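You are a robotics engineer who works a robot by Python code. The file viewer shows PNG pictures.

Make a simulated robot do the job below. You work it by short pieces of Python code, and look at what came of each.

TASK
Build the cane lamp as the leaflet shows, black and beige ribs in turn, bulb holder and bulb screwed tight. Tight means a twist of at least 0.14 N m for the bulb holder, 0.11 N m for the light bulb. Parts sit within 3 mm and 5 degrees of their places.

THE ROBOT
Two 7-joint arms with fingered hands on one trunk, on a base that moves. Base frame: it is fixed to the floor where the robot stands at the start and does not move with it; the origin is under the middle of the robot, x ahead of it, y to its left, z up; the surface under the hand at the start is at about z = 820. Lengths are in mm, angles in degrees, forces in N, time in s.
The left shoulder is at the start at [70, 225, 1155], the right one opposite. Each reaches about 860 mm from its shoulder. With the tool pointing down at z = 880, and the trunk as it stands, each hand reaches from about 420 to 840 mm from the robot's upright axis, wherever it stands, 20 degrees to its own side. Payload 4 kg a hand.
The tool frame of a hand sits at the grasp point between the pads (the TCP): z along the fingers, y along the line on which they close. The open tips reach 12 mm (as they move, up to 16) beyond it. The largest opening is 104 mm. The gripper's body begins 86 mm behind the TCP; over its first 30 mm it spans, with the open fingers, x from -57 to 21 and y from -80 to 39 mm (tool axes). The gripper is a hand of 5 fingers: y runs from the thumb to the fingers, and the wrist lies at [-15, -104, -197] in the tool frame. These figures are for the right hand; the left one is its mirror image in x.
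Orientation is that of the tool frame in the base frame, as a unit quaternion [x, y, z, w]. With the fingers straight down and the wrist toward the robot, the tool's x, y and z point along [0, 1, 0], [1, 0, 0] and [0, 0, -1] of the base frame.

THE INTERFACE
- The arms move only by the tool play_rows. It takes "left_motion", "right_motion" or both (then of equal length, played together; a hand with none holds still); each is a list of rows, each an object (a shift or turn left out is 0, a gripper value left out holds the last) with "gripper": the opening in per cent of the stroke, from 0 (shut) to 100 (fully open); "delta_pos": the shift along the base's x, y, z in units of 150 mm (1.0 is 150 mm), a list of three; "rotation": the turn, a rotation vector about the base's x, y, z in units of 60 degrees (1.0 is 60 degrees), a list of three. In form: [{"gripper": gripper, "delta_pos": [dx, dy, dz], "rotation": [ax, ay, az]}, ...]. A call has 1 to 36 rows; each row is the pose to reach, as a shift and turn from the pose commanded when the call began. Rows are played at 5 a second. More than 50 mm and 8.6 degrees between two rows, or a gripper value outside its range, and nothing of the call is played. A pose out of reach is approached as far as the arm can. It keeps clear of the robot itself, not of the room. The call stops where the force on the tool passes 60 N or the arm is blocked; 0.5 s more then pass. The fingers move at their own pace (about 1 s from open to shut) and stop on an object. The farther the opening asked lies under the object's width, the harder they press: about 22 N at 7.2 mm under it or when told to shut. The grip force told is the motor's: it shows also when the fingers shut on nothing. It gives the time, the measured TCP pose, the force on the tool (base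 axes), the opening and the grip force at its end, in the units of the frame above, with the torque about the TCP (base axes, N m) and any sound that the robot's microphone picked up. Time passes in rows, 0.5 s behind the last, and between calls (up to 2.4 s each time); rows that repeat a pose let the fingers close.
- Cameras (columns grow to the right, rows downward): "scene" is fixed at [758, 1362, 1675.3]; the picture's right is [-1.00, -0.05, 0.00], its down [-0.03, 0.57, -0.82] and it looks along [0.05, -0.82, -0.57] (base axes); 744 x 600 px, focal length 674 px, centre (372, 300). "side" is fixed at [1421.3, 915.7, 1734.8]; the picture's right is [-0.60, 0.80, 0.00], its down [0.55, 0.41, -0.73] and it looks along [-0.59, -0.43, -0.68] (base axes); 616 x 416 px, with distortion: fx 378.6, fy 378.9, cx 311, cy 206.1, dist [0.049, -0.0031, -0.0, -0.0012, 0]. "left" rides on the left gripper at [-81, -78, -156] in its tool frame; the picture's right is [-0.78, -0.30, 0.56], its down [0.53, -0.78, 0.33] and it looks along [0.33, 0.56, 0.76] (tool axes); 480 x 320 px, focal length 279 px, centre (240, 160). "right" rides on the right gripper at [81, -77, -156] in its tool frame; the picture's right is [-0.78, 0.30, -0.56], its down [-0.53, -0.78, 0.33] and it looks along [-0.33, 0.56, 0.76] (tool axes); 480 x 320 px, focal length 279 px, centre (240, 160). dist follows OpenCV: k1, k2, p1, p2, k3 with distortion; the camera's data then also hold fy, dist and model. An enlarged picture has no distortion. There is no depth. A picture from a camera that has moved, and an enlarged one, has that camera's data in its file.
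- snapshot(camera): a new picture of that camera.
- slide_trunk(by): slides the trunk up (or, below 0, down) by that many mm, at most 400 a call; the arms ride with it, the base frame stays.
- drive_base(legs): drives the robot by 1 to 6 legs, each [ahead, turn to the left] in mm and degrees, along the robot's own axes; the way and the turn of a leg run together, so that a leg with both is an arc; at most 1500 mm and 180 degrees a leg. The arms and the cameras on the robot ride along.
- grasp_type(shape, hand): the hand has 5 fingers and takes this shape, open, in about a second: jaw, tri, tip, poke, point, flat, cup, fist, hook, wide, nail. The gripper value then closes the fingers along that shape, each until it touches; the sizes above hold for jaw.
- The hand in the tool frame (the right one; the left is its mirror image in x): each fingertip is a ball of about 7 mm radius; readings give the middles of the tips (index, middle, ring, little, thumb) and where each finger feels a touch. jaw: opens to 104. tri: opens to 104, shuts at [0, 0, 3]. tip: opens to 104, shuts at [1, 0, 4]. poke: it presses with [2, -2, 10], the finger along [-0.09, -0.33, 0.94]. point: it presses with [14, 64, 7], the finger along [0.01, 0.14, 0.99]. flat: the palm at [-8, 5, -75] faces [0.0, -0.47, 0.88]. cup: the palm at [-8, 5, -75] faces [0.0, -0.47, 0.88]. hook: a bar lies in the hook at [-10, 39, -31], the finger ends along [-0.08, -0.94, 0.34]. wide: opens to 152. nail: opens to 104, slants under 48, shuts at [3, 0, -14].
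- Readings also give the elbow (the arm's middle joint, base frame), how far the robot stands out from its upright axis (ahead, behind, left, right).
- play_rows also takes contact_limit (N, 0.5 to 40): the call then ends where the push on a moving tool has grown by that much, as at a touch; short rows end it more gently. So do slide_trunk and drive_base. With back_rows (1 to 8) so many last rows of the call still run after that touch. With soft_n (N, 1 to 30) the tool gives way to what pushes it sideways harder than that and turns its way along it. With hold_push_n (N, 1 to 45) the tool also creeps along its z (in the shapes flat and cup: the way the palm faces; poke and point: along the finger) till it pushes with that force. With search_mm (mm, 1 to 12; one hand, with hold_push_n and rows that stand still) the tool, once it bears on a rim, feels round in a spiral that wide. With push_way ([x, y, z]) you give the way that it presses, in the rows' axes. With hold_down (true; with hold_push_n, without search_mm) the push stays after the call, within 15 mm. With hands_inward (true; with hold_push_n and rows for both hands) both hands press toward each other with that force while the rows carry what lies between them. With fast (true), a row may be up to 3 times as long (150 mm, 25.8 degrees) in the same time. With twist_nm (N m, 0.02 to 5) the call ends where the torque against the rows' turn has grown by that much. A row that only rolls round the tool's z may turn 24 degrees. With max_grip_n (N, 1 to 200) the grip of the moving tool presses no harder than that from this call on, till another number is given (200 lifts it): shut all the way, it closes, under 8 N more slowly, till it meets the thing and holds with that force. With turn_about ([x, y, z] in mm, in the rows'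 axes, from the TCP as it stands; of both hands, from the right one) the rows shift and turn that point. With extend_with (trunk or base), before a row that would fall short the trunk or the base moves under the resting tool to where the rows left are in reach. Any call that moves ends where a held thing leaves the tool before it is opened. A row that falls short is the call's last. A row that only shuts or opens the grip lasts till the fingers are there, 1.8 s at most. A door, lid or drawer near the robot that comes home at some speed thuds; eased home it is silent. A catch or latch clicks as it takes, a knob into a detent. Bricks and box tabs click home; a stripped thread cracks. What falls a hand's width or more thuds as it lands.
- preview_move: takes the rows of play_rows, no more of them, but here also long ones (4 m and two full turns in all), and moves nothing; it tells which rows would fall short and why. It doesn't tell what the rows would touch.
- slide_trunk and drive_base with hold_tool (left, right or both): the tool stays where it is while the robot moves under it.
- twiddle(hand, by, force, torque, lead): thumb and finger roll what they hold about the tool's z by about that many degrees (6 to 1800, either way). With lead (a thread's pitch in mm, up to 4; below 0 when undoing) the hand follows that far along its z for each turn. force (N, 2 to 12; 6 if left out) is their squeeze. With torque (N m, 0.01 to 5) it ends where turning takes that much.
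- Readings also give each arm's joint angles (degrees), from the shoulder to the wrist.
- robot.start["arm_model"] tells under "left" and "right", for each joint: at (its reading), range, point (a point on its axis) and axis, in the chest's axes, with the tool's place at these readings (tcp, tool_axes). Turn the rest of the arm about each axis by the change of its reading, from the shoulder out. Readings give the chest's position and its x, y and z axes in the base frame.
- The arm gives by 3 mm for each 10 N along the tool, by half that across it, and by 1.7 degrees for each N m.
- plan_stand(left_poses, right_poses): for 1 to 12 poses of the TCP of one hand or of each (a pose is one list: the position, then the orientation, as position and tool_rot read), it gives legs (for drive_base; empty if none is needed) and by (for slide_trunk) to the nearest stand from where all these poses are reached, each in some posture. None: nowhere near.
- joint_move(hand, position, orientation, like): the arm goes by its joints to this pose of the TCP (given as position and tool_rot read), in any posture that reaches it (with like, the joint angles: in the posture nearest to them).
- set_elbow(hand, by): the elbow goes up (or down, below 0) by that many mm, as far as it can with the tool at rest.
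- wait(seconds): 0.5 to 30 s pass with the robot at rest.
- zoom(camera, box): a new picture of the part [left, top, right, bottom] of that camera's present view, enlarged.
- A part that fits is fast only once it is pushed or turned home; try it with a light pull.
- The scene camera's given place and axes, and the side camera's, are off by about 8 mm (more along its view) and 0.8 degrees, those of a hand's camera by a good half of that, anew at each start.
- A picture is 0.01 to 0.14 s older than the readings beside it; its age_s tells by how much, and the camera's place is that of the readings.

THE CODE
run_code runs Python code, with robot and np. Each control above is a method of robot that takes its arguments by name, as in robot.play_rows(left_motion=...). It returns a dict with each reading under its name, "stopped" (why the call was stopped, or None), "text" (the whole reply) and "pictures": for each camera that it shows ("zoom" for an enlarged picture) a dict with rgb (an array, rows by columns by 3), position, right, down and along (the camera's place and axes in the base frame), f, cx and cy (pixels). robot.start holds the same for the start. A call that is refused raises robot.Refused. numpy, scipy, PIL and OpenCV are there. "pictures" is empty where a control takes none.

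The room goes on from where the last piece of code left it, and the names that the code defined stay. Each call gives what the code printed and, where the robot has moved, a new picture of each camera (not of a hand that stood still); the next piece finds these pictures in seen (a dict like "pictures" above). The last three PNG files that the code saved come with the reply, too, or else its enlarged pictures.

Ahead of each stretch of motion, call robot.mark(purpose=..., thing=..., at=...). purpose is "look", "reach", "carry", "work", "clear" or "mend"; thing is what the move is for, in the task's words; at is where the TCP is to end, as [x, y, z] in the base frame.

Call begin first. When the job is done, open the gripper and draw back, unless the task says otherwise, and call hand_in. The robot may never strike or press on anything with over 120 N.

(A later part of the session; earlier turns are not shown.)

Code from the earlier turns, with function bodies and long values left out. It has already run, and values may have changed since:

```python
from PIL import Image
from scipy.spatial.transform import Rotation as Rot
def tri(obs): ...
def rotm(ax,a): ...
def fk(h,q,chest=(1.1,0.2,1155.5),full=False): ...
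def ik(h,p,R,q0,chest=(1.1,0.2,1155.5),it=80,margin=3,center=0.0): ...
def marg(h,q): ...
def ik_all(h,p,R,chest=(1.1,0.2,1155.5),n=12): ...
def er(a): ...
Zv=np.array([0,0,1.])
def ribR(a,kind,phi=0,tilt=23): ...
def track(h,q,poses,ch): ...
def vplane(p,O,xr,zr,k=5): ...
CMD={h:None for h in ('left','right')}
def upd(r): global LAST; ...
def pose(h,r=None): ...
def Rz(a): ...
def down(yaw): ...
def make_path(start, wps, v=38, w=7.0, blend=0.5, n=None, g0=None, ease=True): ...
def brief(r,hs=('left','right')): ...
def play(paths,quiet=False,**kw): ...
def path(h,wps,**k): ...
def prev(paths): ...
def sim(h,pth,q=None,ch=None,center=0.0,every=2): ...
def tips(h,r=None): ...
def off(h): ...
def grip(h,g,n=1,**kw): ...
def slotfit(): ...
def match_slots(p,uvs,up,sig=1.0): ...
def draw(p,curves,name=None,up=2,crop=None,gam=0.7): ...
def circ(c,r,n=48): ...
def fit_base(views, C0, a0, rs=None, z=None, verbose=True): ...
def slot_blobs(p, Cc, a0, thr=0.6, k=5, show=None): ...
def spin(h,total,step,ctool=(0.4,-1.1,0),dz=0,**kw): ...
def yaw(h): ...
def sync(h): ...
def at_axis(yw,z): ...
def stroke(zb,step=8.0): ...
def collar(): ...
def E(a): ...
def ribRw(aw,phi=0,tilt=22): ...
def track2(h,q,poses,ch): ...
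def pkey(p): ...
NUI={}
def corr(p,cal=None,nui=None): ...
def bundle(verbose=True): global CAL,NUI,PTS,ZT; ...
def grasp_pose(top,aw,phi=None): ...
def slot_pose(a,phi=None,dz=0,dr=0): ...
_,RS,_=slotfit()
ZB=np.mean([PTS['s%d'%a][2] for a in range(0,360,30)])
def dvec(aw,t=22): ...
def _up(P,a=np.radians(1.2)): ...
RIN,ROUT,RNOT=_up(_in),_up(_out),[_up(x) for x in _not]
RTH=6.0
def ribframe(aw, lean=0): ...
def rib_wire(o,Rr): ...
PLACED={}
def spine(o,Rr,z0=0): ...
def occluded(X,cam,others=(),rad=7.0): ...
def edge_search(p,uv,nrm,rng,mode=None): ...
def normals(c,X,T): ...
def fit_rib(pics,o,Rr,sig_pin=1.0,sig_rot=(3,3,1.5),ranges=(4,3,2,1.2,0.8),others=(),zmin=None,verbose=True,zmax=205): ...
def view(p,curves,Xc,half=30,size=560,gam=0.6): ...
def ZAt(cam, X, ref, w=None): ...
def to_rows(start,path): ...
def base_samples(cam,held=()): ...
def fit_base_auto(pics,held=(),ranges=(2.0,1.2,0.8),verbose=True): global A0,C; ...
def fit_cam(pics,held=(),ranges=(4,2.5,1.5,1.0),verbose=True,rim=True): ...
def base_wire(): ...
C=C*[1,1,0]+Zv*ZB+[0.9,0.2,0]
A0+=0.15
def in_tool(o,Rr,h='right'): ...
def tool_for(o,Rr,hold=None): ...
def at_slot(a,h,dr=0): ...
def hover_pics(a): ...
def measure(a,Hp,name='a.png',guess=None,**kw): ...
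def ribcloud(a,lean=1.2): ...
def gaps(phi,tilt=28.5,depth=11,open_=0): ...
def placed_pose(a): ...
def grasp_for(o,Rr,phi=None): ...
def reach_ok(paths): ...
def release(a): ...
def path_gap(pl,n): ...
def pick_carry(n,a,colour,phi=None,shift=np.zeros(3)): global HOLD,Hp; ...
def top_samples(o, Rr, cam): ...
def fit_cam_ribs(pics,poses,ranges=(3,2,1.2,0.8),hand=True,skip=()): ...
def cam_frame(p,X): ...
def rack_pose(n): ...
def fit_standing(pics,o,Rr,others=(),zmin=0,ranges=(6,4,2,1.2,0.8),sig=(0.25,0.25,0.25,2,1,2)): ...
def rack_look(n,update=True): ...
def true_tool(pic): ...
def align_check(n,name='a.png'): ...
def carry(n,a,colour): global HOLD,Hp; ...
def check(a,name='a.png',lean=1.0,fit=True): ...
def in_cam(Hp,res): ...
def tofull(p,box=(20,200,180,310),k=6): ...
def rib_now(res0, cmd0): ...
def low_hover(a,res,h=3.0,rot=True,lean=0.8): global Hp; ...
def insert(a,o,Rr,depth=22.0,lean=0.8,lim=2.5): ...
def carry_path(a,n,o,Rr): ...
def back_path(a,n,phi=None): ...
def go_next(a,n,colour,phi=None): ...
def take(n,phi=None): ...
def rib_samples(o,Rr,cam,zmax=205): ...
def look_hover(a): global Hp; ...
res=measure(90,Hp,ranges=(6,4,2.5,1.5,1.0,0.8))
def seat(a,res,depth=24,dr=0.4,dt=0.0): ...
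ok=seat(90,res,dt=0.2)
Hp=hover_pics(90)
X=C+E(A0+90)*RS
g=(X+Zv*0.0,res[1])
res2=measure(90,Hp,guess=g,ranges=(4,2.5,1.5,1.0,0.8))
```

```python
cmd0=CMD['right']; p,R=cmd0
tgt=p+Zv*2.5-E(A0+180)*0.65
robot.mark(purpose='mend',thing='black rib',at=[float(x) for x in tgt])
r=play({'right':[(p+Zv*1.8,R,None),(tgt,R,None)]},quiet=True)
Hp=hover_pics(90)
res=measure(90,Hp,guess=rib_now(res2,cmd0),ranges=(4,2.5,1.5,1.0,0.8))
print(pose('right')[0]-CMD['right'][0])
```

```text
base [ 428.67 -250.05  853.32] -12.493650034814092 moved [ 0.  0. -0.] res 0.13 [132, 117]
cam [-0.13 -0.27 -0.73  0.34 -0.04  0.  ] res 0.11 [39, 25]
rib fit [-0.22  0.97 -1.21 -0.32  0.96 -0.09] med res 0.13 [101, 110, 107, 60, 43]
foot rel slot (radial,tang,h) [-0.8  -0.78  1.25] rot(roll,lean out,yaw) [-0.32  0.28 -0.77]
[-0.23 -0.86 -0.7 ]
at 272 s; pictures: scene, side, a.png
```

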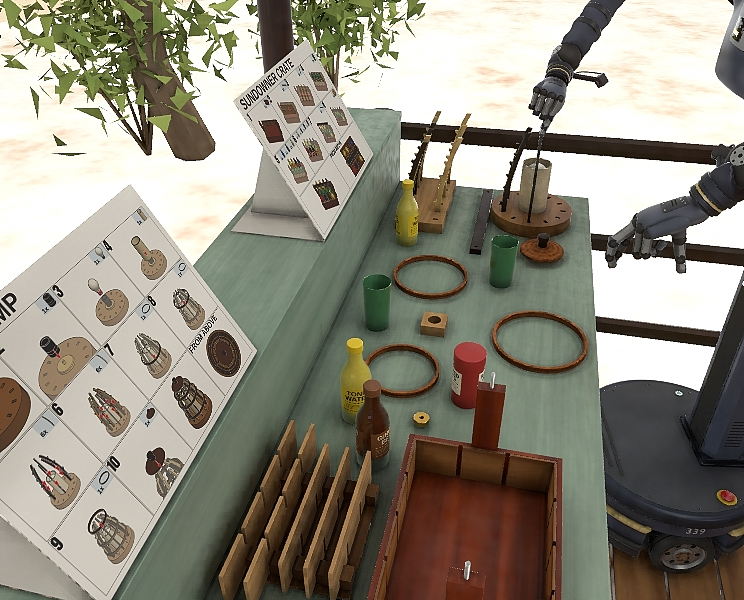

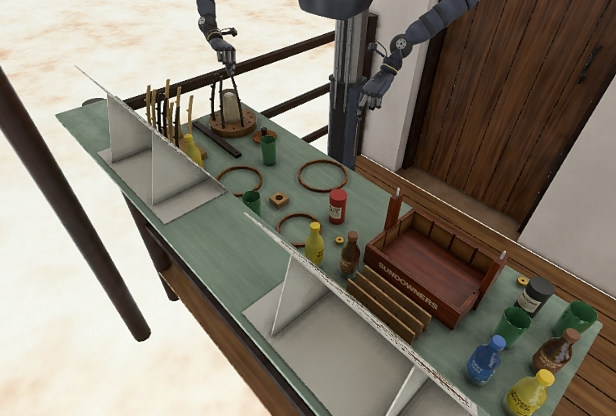

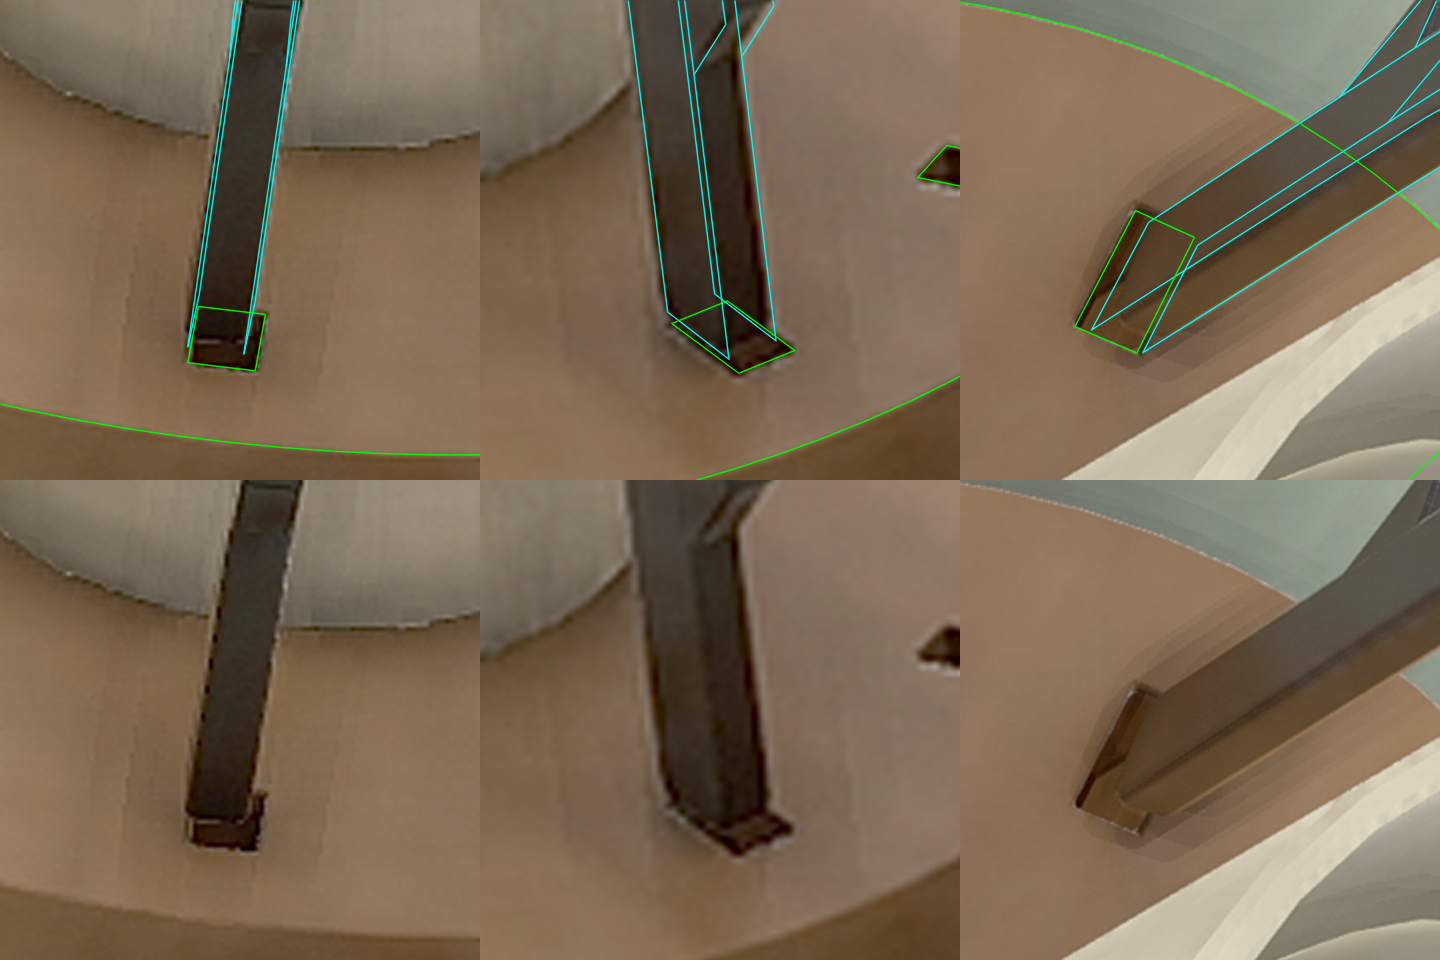

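```python
robot.mark(purpose='carry',thing='black rib',at=[float(x) for x in CMD['right'][0]-Zv*22])
res[0][2]=ZB+2.6
ok=seat(90,res,depth=23,dr=-0.5,dt=0.05); print(ok)
if ok: PLACED[90]='black'
```

```text
STOPPED: stopped in row 7 (right hand): the force on the tool changed by as much as was asked; the commanded pose now lies on the row's line, as far along as the tool got
t274.1 right [ 436.2 -207.5 1073.7] err [0. 0. 0.] [0. 0. 0.] F [1.1, -0.3, 1.6] M [0.01, 0.0, 0.03] w 6.0 gf 6.2 q [  81   72 -124  108   12   24   32] elb [ 187 -532 1400]
    right_touch: [[1.2, 5.0, 4.4], -, -, -, [1.3, -6.4, 4.1]]
    right joints allow a turn about the tool's z of: [20.0, -230.0]
    stopped in row 7 (right hand): the force on the tool changed by as much as was asked; the commanded pose now lies on the row's line, as far along as the tool got
went down 3.3 needed 21.6
False
at 274 s; pictures: scene, side, a.png
```

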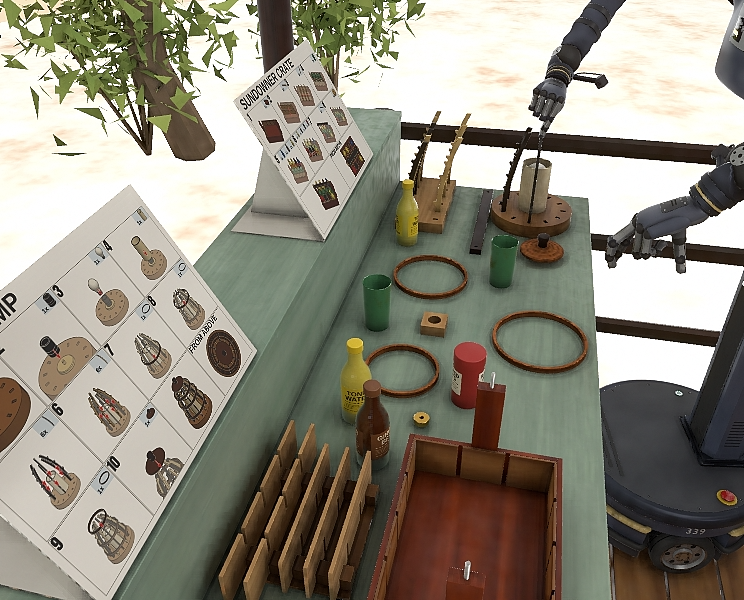

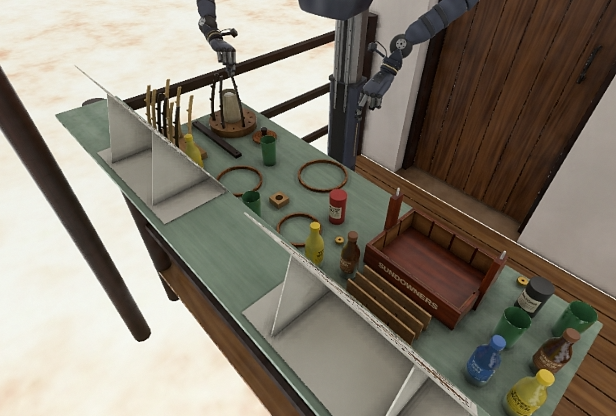

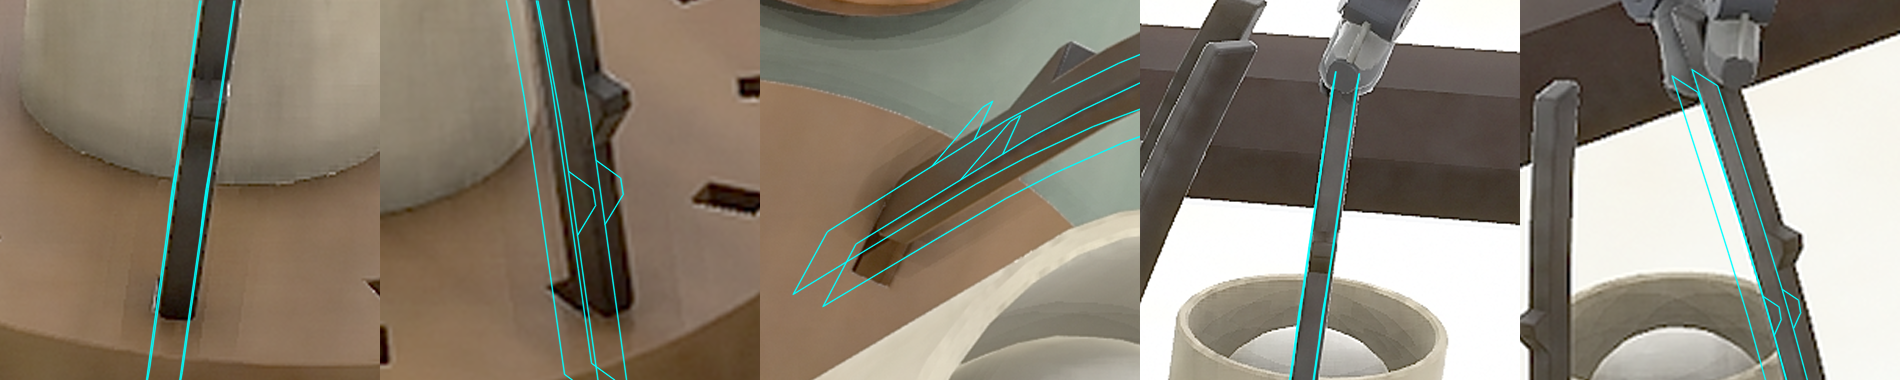

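```python
Hprev=Hp
Hp=hover_pics(90)
X=C+E(A0+90)*RS
g=(X+E(A0+90)*4,ribframe(A0+90,1.5))
res2=measure(90,Hp,guess=g,ranges=(4,2.5,1.5,1.0,0.8))
Image.fromarray(np.hstack([view(Hp['rz'],[],X+Zv*3,14,700),view(Hprev['rz'],[],X+Zv*3,14,700)])).save('b.png')
for k in ['RPIN','RTOPC']: print(k,globals()[k])
```

```text
base [ 428.67 -250.06  853.32] -12.493479745456218 moved [-0. -0.  0.] res 0.13 [132, 117]
cam [-0.87 -0.29 -0.19  0.33 -0.1   0.03] res 0.13 [40, 27]
rib fit [-0.83  2.49  0.19  0.21  0.09 -1.63] med res 0.13 [100, 101, 96, 52, 44]
foot rel slot (radial,tang,h) [5.91 1.08 0.12] rot(roll,lean out,yaw) [ 0.23 -1.41 -1.62]
RPIN [-38.19   0.   217.73]
RTOPC [-41.99   0.   227.73]
at 274 s; pictures: a.png, b.png
```

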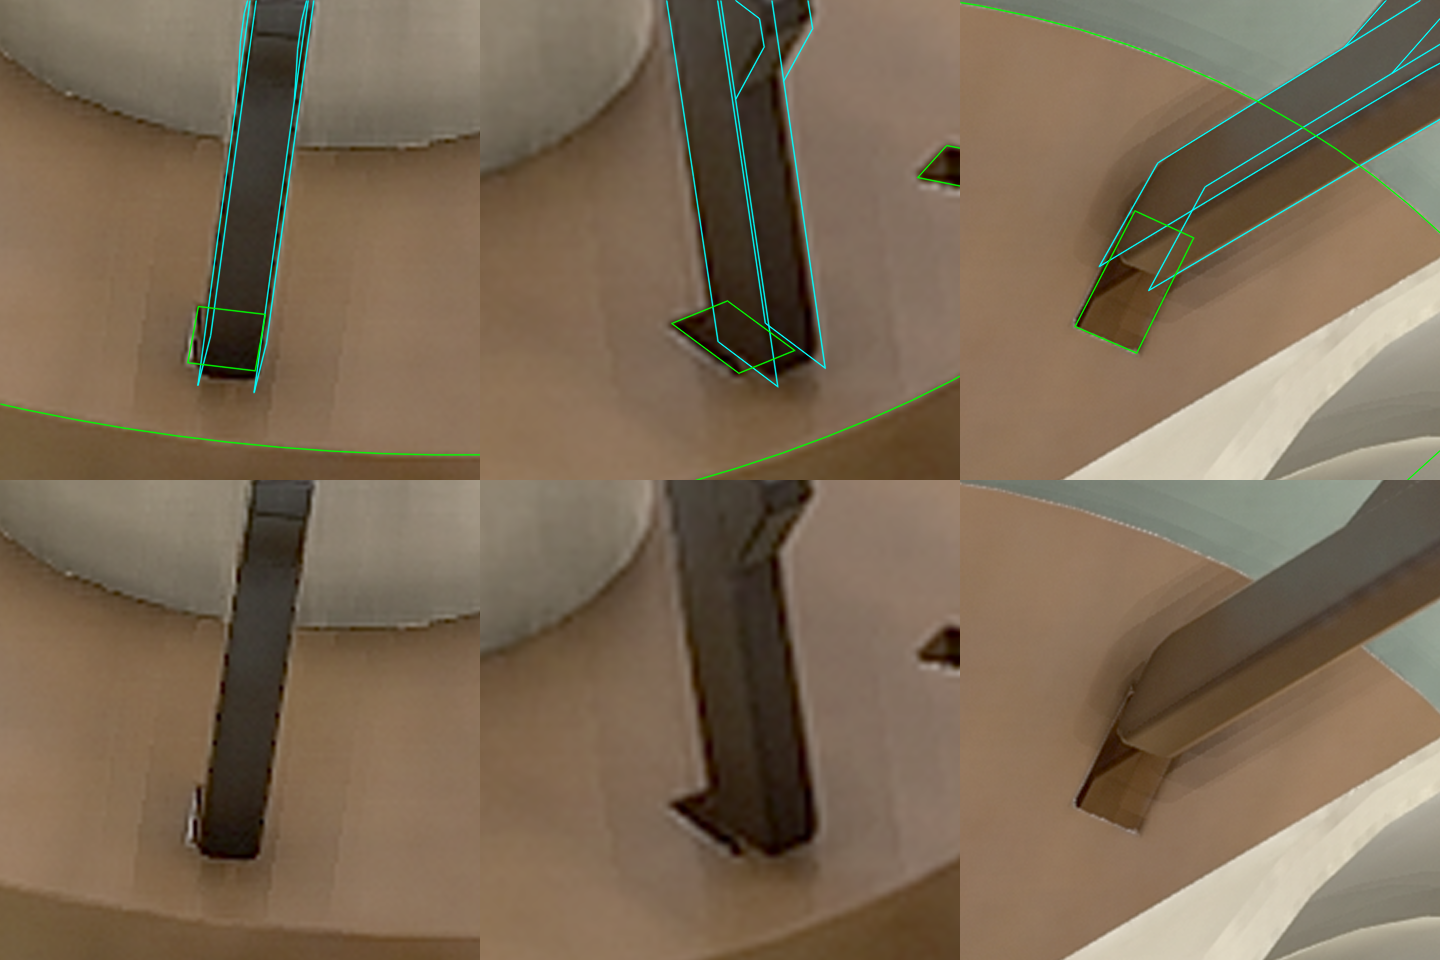

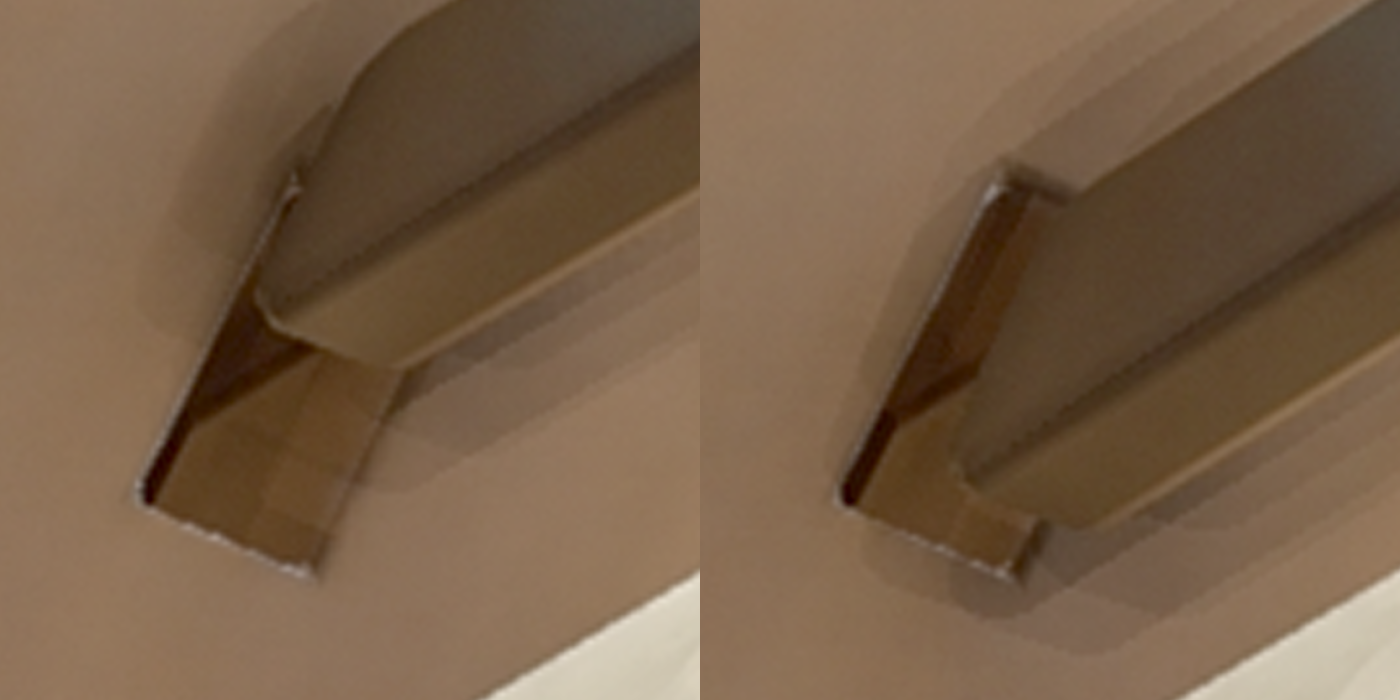

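```python
F=ribframe(A0+90)
T1=true_tool(Hprev['rw']); T2=true_tool(Hp['rw'])
print('tool shift (rad,tang,z)',F.T@(T2[0]-T1[0]),'rot',np.degrees(F.T@Rot.from_matrix(T2[1]@T1[1].T).as_rotvec()))
print('foot if rigid',F.T@(T2[0]+T2[1]@T1[1].T@(np.array([res[0][0],res[0][1],ZB+1.25])-T1[0])-X))
print(RIN[:6],ROUT[:6],RTH)
```

```text
tool shift (rad,tang,z) [-0.06  0.35 -3.01] rot [-0.   -0.05  0.05]
foot if rigid [-0.65 -0.4  -1.72]
[[-6.15  0.  ]
 [-6.13 20.23]
 [-6.15 38.24]
 [-6.33 58.25]
 [-7.32 73.27]
 [-9.7  93.32]] [[ 6.15  0.  ]
 [ 6.17 19.98]
 [ 6.18 34.98]
 [ 6.16 47.98]
 [ 6.07 57.99]
 [ 4.88 73.01]] 6.0
at 274 s; pictures: none, as the robot has not moved
```

```python
cmd0=CMD['right']; p,R=cmd0
d=-E(A0+90)*6.8-E(A0+180)*1.2
robot.mark(purpose='mend',thing='black rib',at=[float(x) for x in p+d])
r=play({'right':[(p+d*u,R,None) for u in (0.15,0.4,0.65,0.85,1.0)]})
Hprev=Hp; Hp=hover_pics(90)
res=measure(90,Hp,guess=rib_now(res2,cmd0),ranges=(4,2.5,1.5,1.0,0.8))
T1=true_tool(Hprev['rw']); T2=true_tool(Hp['rw'])
print('tool shift (rad,tang,z)',F.T@(T2[0]-T1[0]),'rot',np.degrees(F.T@Rot.from_matrix(T2[1]@T1[1].T).as_rotvec()))
Image.fromarray(np.hstack([view(Hp[k],[],X+Zv*3,14,600) for k in ('rz','sc','sd')])).save('b.png')
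```

```text
t275.3 right [ 436.5 -213.1 1075. ] err [0.6 1.3 1.3] [0.01 0.11 0.03] F [-0.4, 0.5, 0.5] M [0.0, 0.03, 0.02] w 6.0 gf 5.8 q [  81   72 -124  107   12   25   33] elb [ 186 -533 1401]
    right_touch: [[1.4, 5.1, 3.9], -, -, -, [1.3, -7.0, 3.8]]
    right joints allow a turn about the tool's z of: [20.0, -230.0]
base [ 428.67 -250.03  853.32] -12.496236174910388 moved [ 0.    0.03 -0.  ] res 0.13 [136, 122]
cam [-0.24 -0.27 -0.2   0.11 -0.05  0.01] res 0.11 [32, 19]
rib fit [0.5  1.35 0.24 0.55 0.47 0.02] med res 0.11 [100, 100, 98, 55, 45]
foot rel slot (radial,tang,h) [-1.21  1.85  0.03] rot(roll,lean out,yaw) [ 0.79 -0.95 -1.6 ]
tool shift (rad,tang,z) [-5.12 -1.48 -0.05] rot [-0.03  0.09 -0.15]
at 275 s; pictures: scene, right, side, a.png, b.png
```

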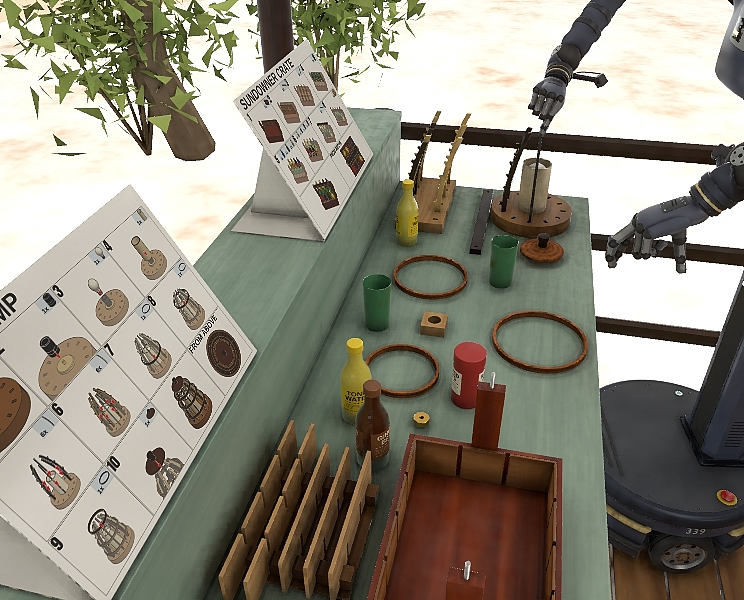

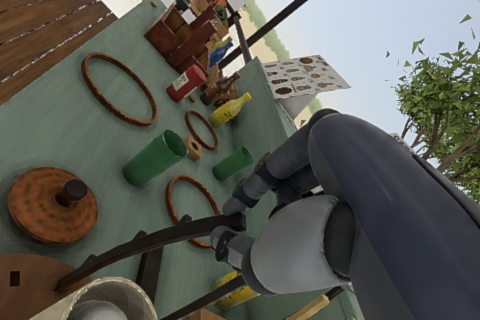

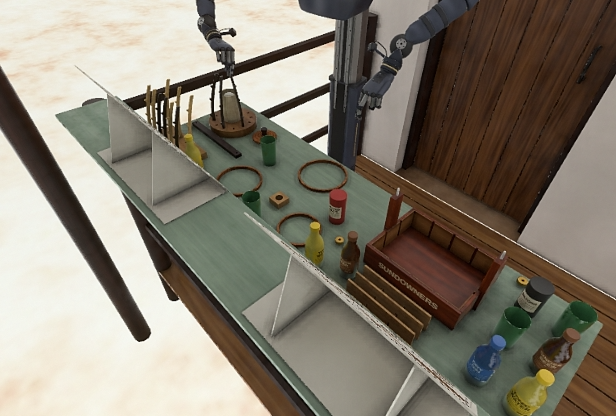

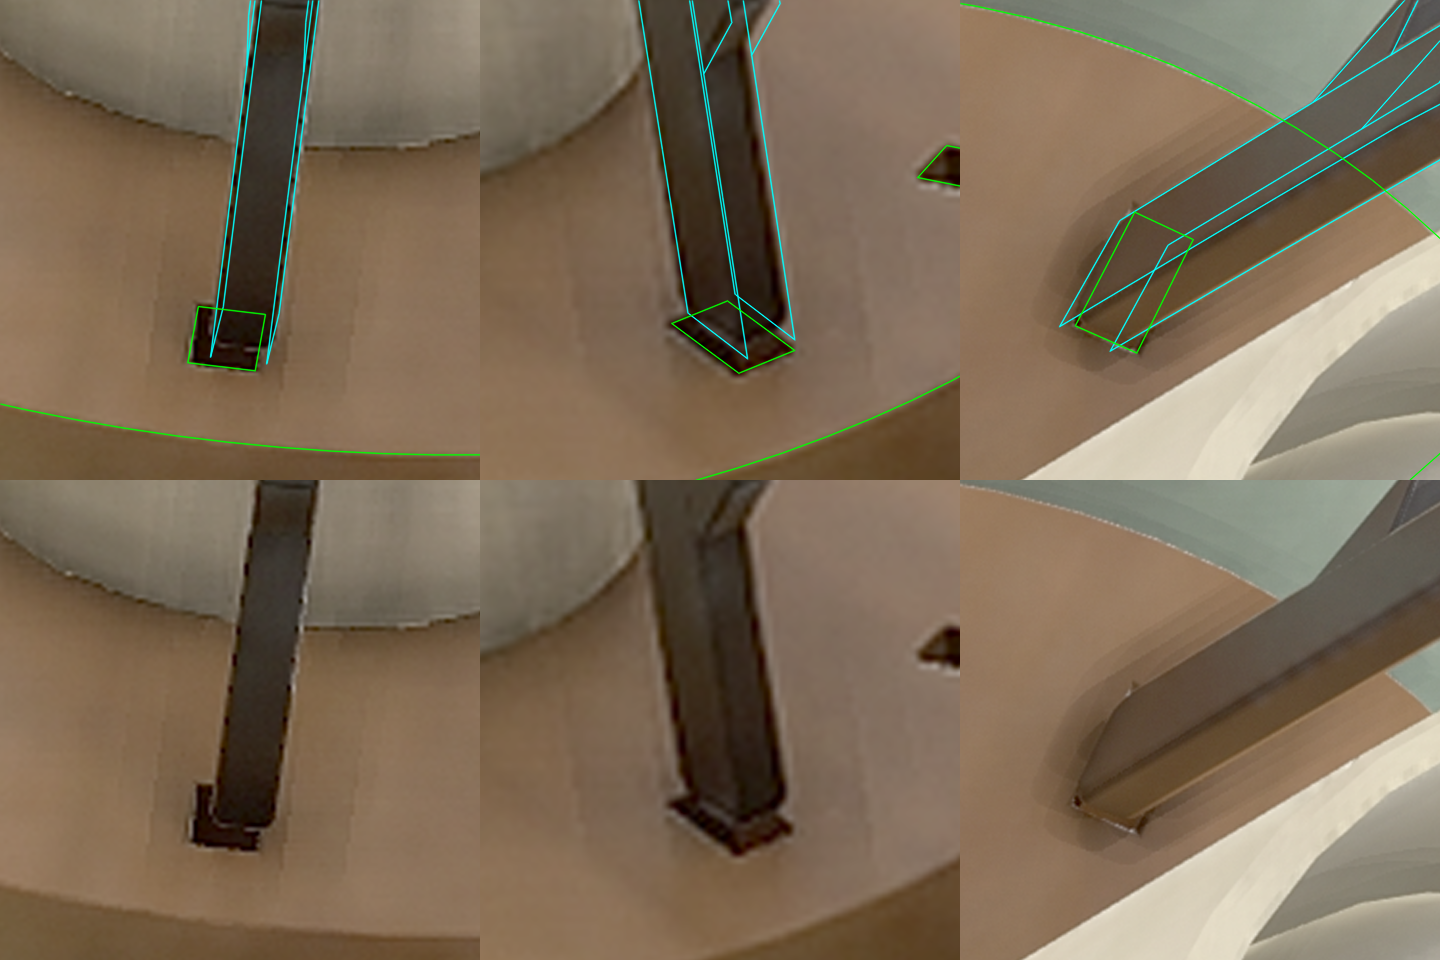

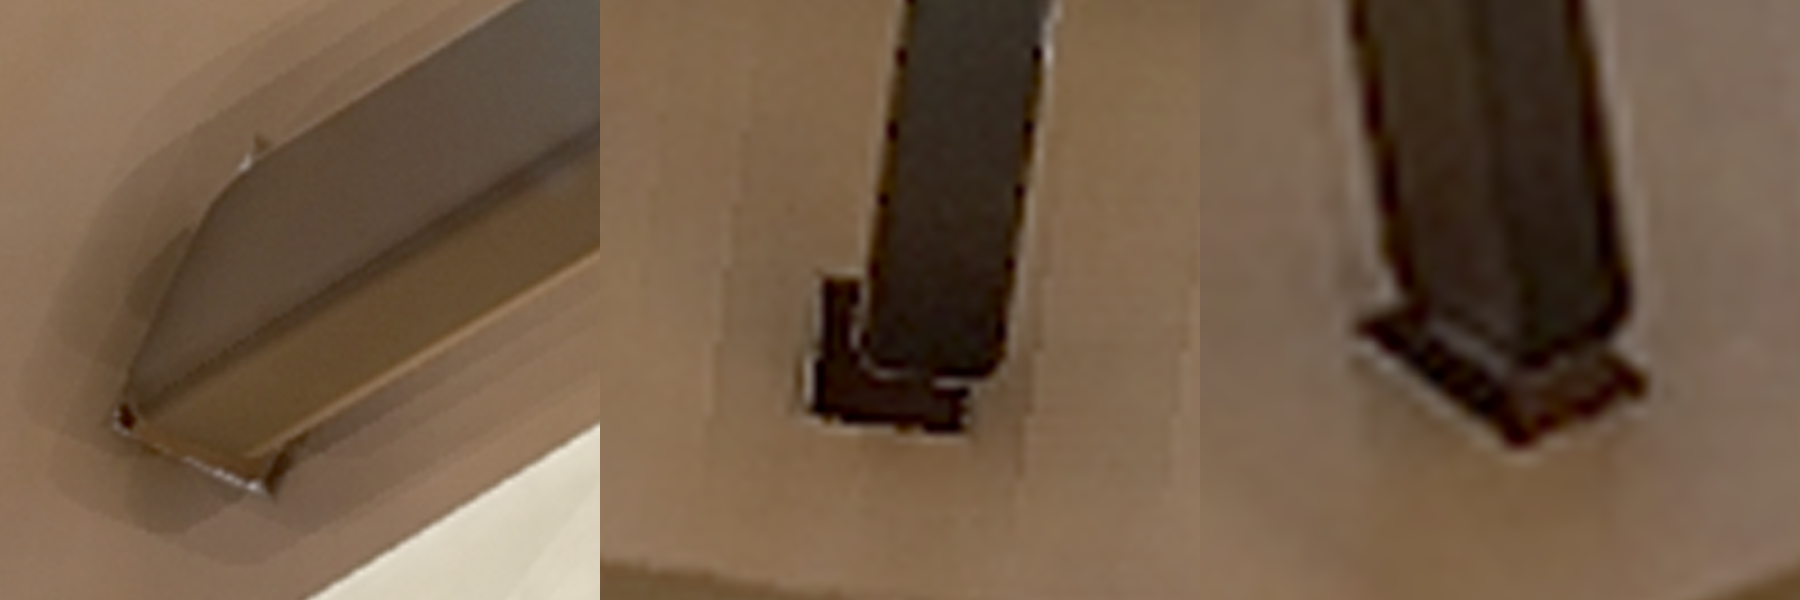

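```python
def nudge(a,res,dr=-0.2,dt=0.0,dz=0.0,n=2):
    global Hp
    cmd0=CMD['right']; p,R=cmd0; X=C+E(A0+a)*(RS+dr)+E(A0+a+90)*dt
    d=X-res[0]; d[2]=dz
    r=play({'right':[(p+d*(i+1)/n,R,None) for i in range(n)]},quiet=True)
    Hp=hover_pics(a); out=measure(a,Hp,guess=rib_now(res,cmd0),ranges=(3,2,1.5,1.0,0.8))
    X=C+E(A0+a)*RS
    Image.fromarray(np.hstack([view(Hp[k],[],X+Zv*3,14,600) for k in ('rz','sc','sd')])).save('b.png')
    return out
res=nudge(90,res,dz=0.3)
```

```text
base [ 428.66 -250.04  853.32] -12.491208964099707 moved [-0.01 -0.01  0.01] res 0.13 [136, 120]
cam [-0.35 -0.2  -0.29  0.56 -0.21  0.02] res 0.08 [35, 23]
rib fit [ 0.01 -1.31  0.05  0.53 -0.03  0.23] med res 0.11 [99, 100, 98, 54, 44]
foot rel slot (radial,tang,h) [-1.29  1.85  0.45] rot(roll,lean out,yaw) [ 1.32 -0.99 -1.37]
at 276 s; pictures: scene, side, a.png, b.png
```

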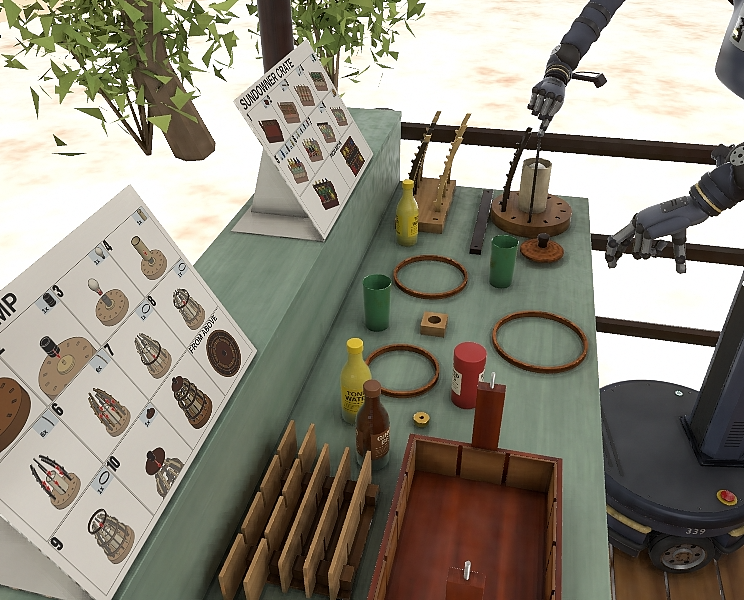

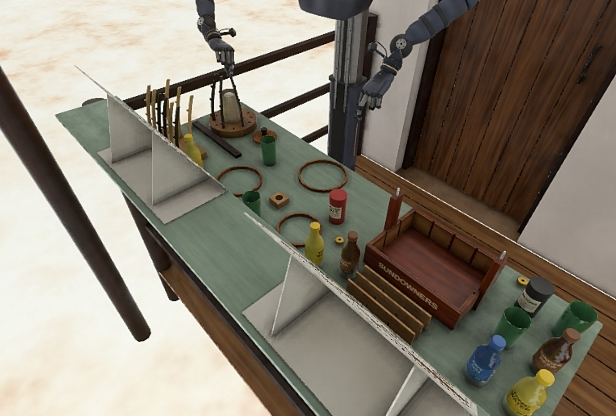

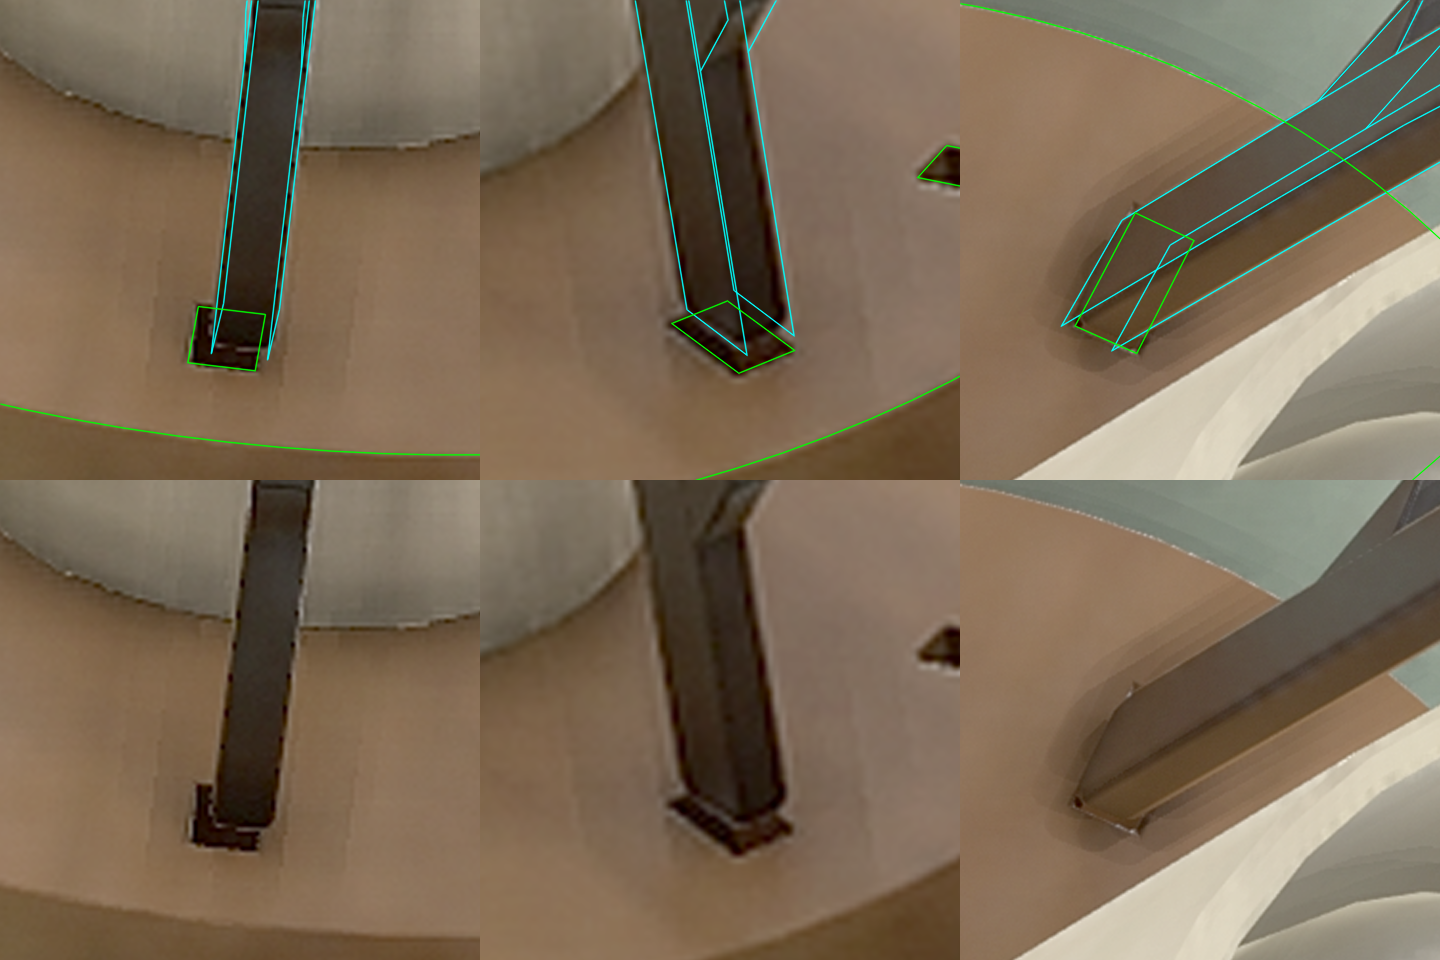

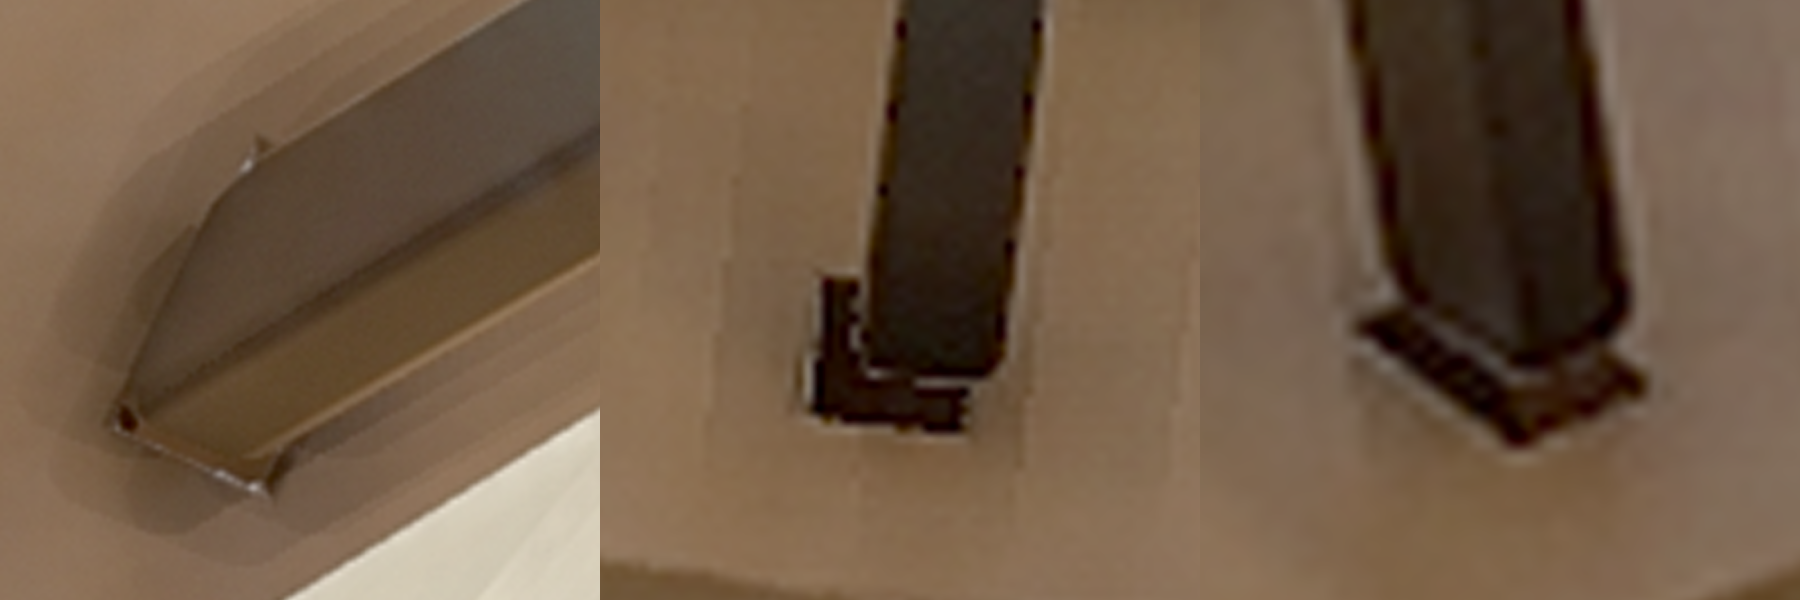

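```python
cmd0=CMD['right']; p,R=cmd0
d=E(A0+90)*2.0+E(A0+180)*2.5+Zv*3.2
r=play({'right':[(p+Zv*1.6+d*[.3,.3,0],R,None),(p+d,R,None)]})
Hp=hover_pics(90)
res=measure(90,Hp,guess=(X+Zv*2,ribframe(A0+90,0.3)),ranges=(6,4,2.5,1.5,1.0,0.8))
Image.fromarray(np.hstack([view(Hp[k],[],X+Zv*3,14,600) for k in ('rz','sc','sd')])).save('b.png')
```

```text
t276.6 right [ 437.5 -210.2 1078.5] err [1.58 1.12 1.3 ] [-0.02 -0.03  0.11] F [-0.5, -0.5, -0.9] M [0.0, 0.0, 0.01] w 4.8 gf 5.9 q [  82   72 -125  108   11   25   33] elb [ 185 -532 1399]
    right_touch: [[1.8, 5.5, 3.9], -, -, -, [-0.1, -6.1, 3.1]]
    right joints allow a turn about the tool's z of: [20.0, -230.0]
base [ 428.66 -250.05  853.32] -12.487740717418419 moved [ 0.   -0.01  0.  ] res 0.13 [132, 117]
cam [-0.33 -1.19 -0.51  0.07 -0.09  0.03] res 0.11 [35, 23]
rib fit [-1.71 -6.38 -2.94  0.29 -3.54 -3.04] med res 0.00 [101, 65, 33, 15, 44]
foot rel slot (radial,tang,h) [ 6.71 -1.01  1.89] rot(roll,lean out,yaw) [ 0.3  -3.84 -3.04]
at 277 s; pictures: scene, right, side, a.png, b.png
```

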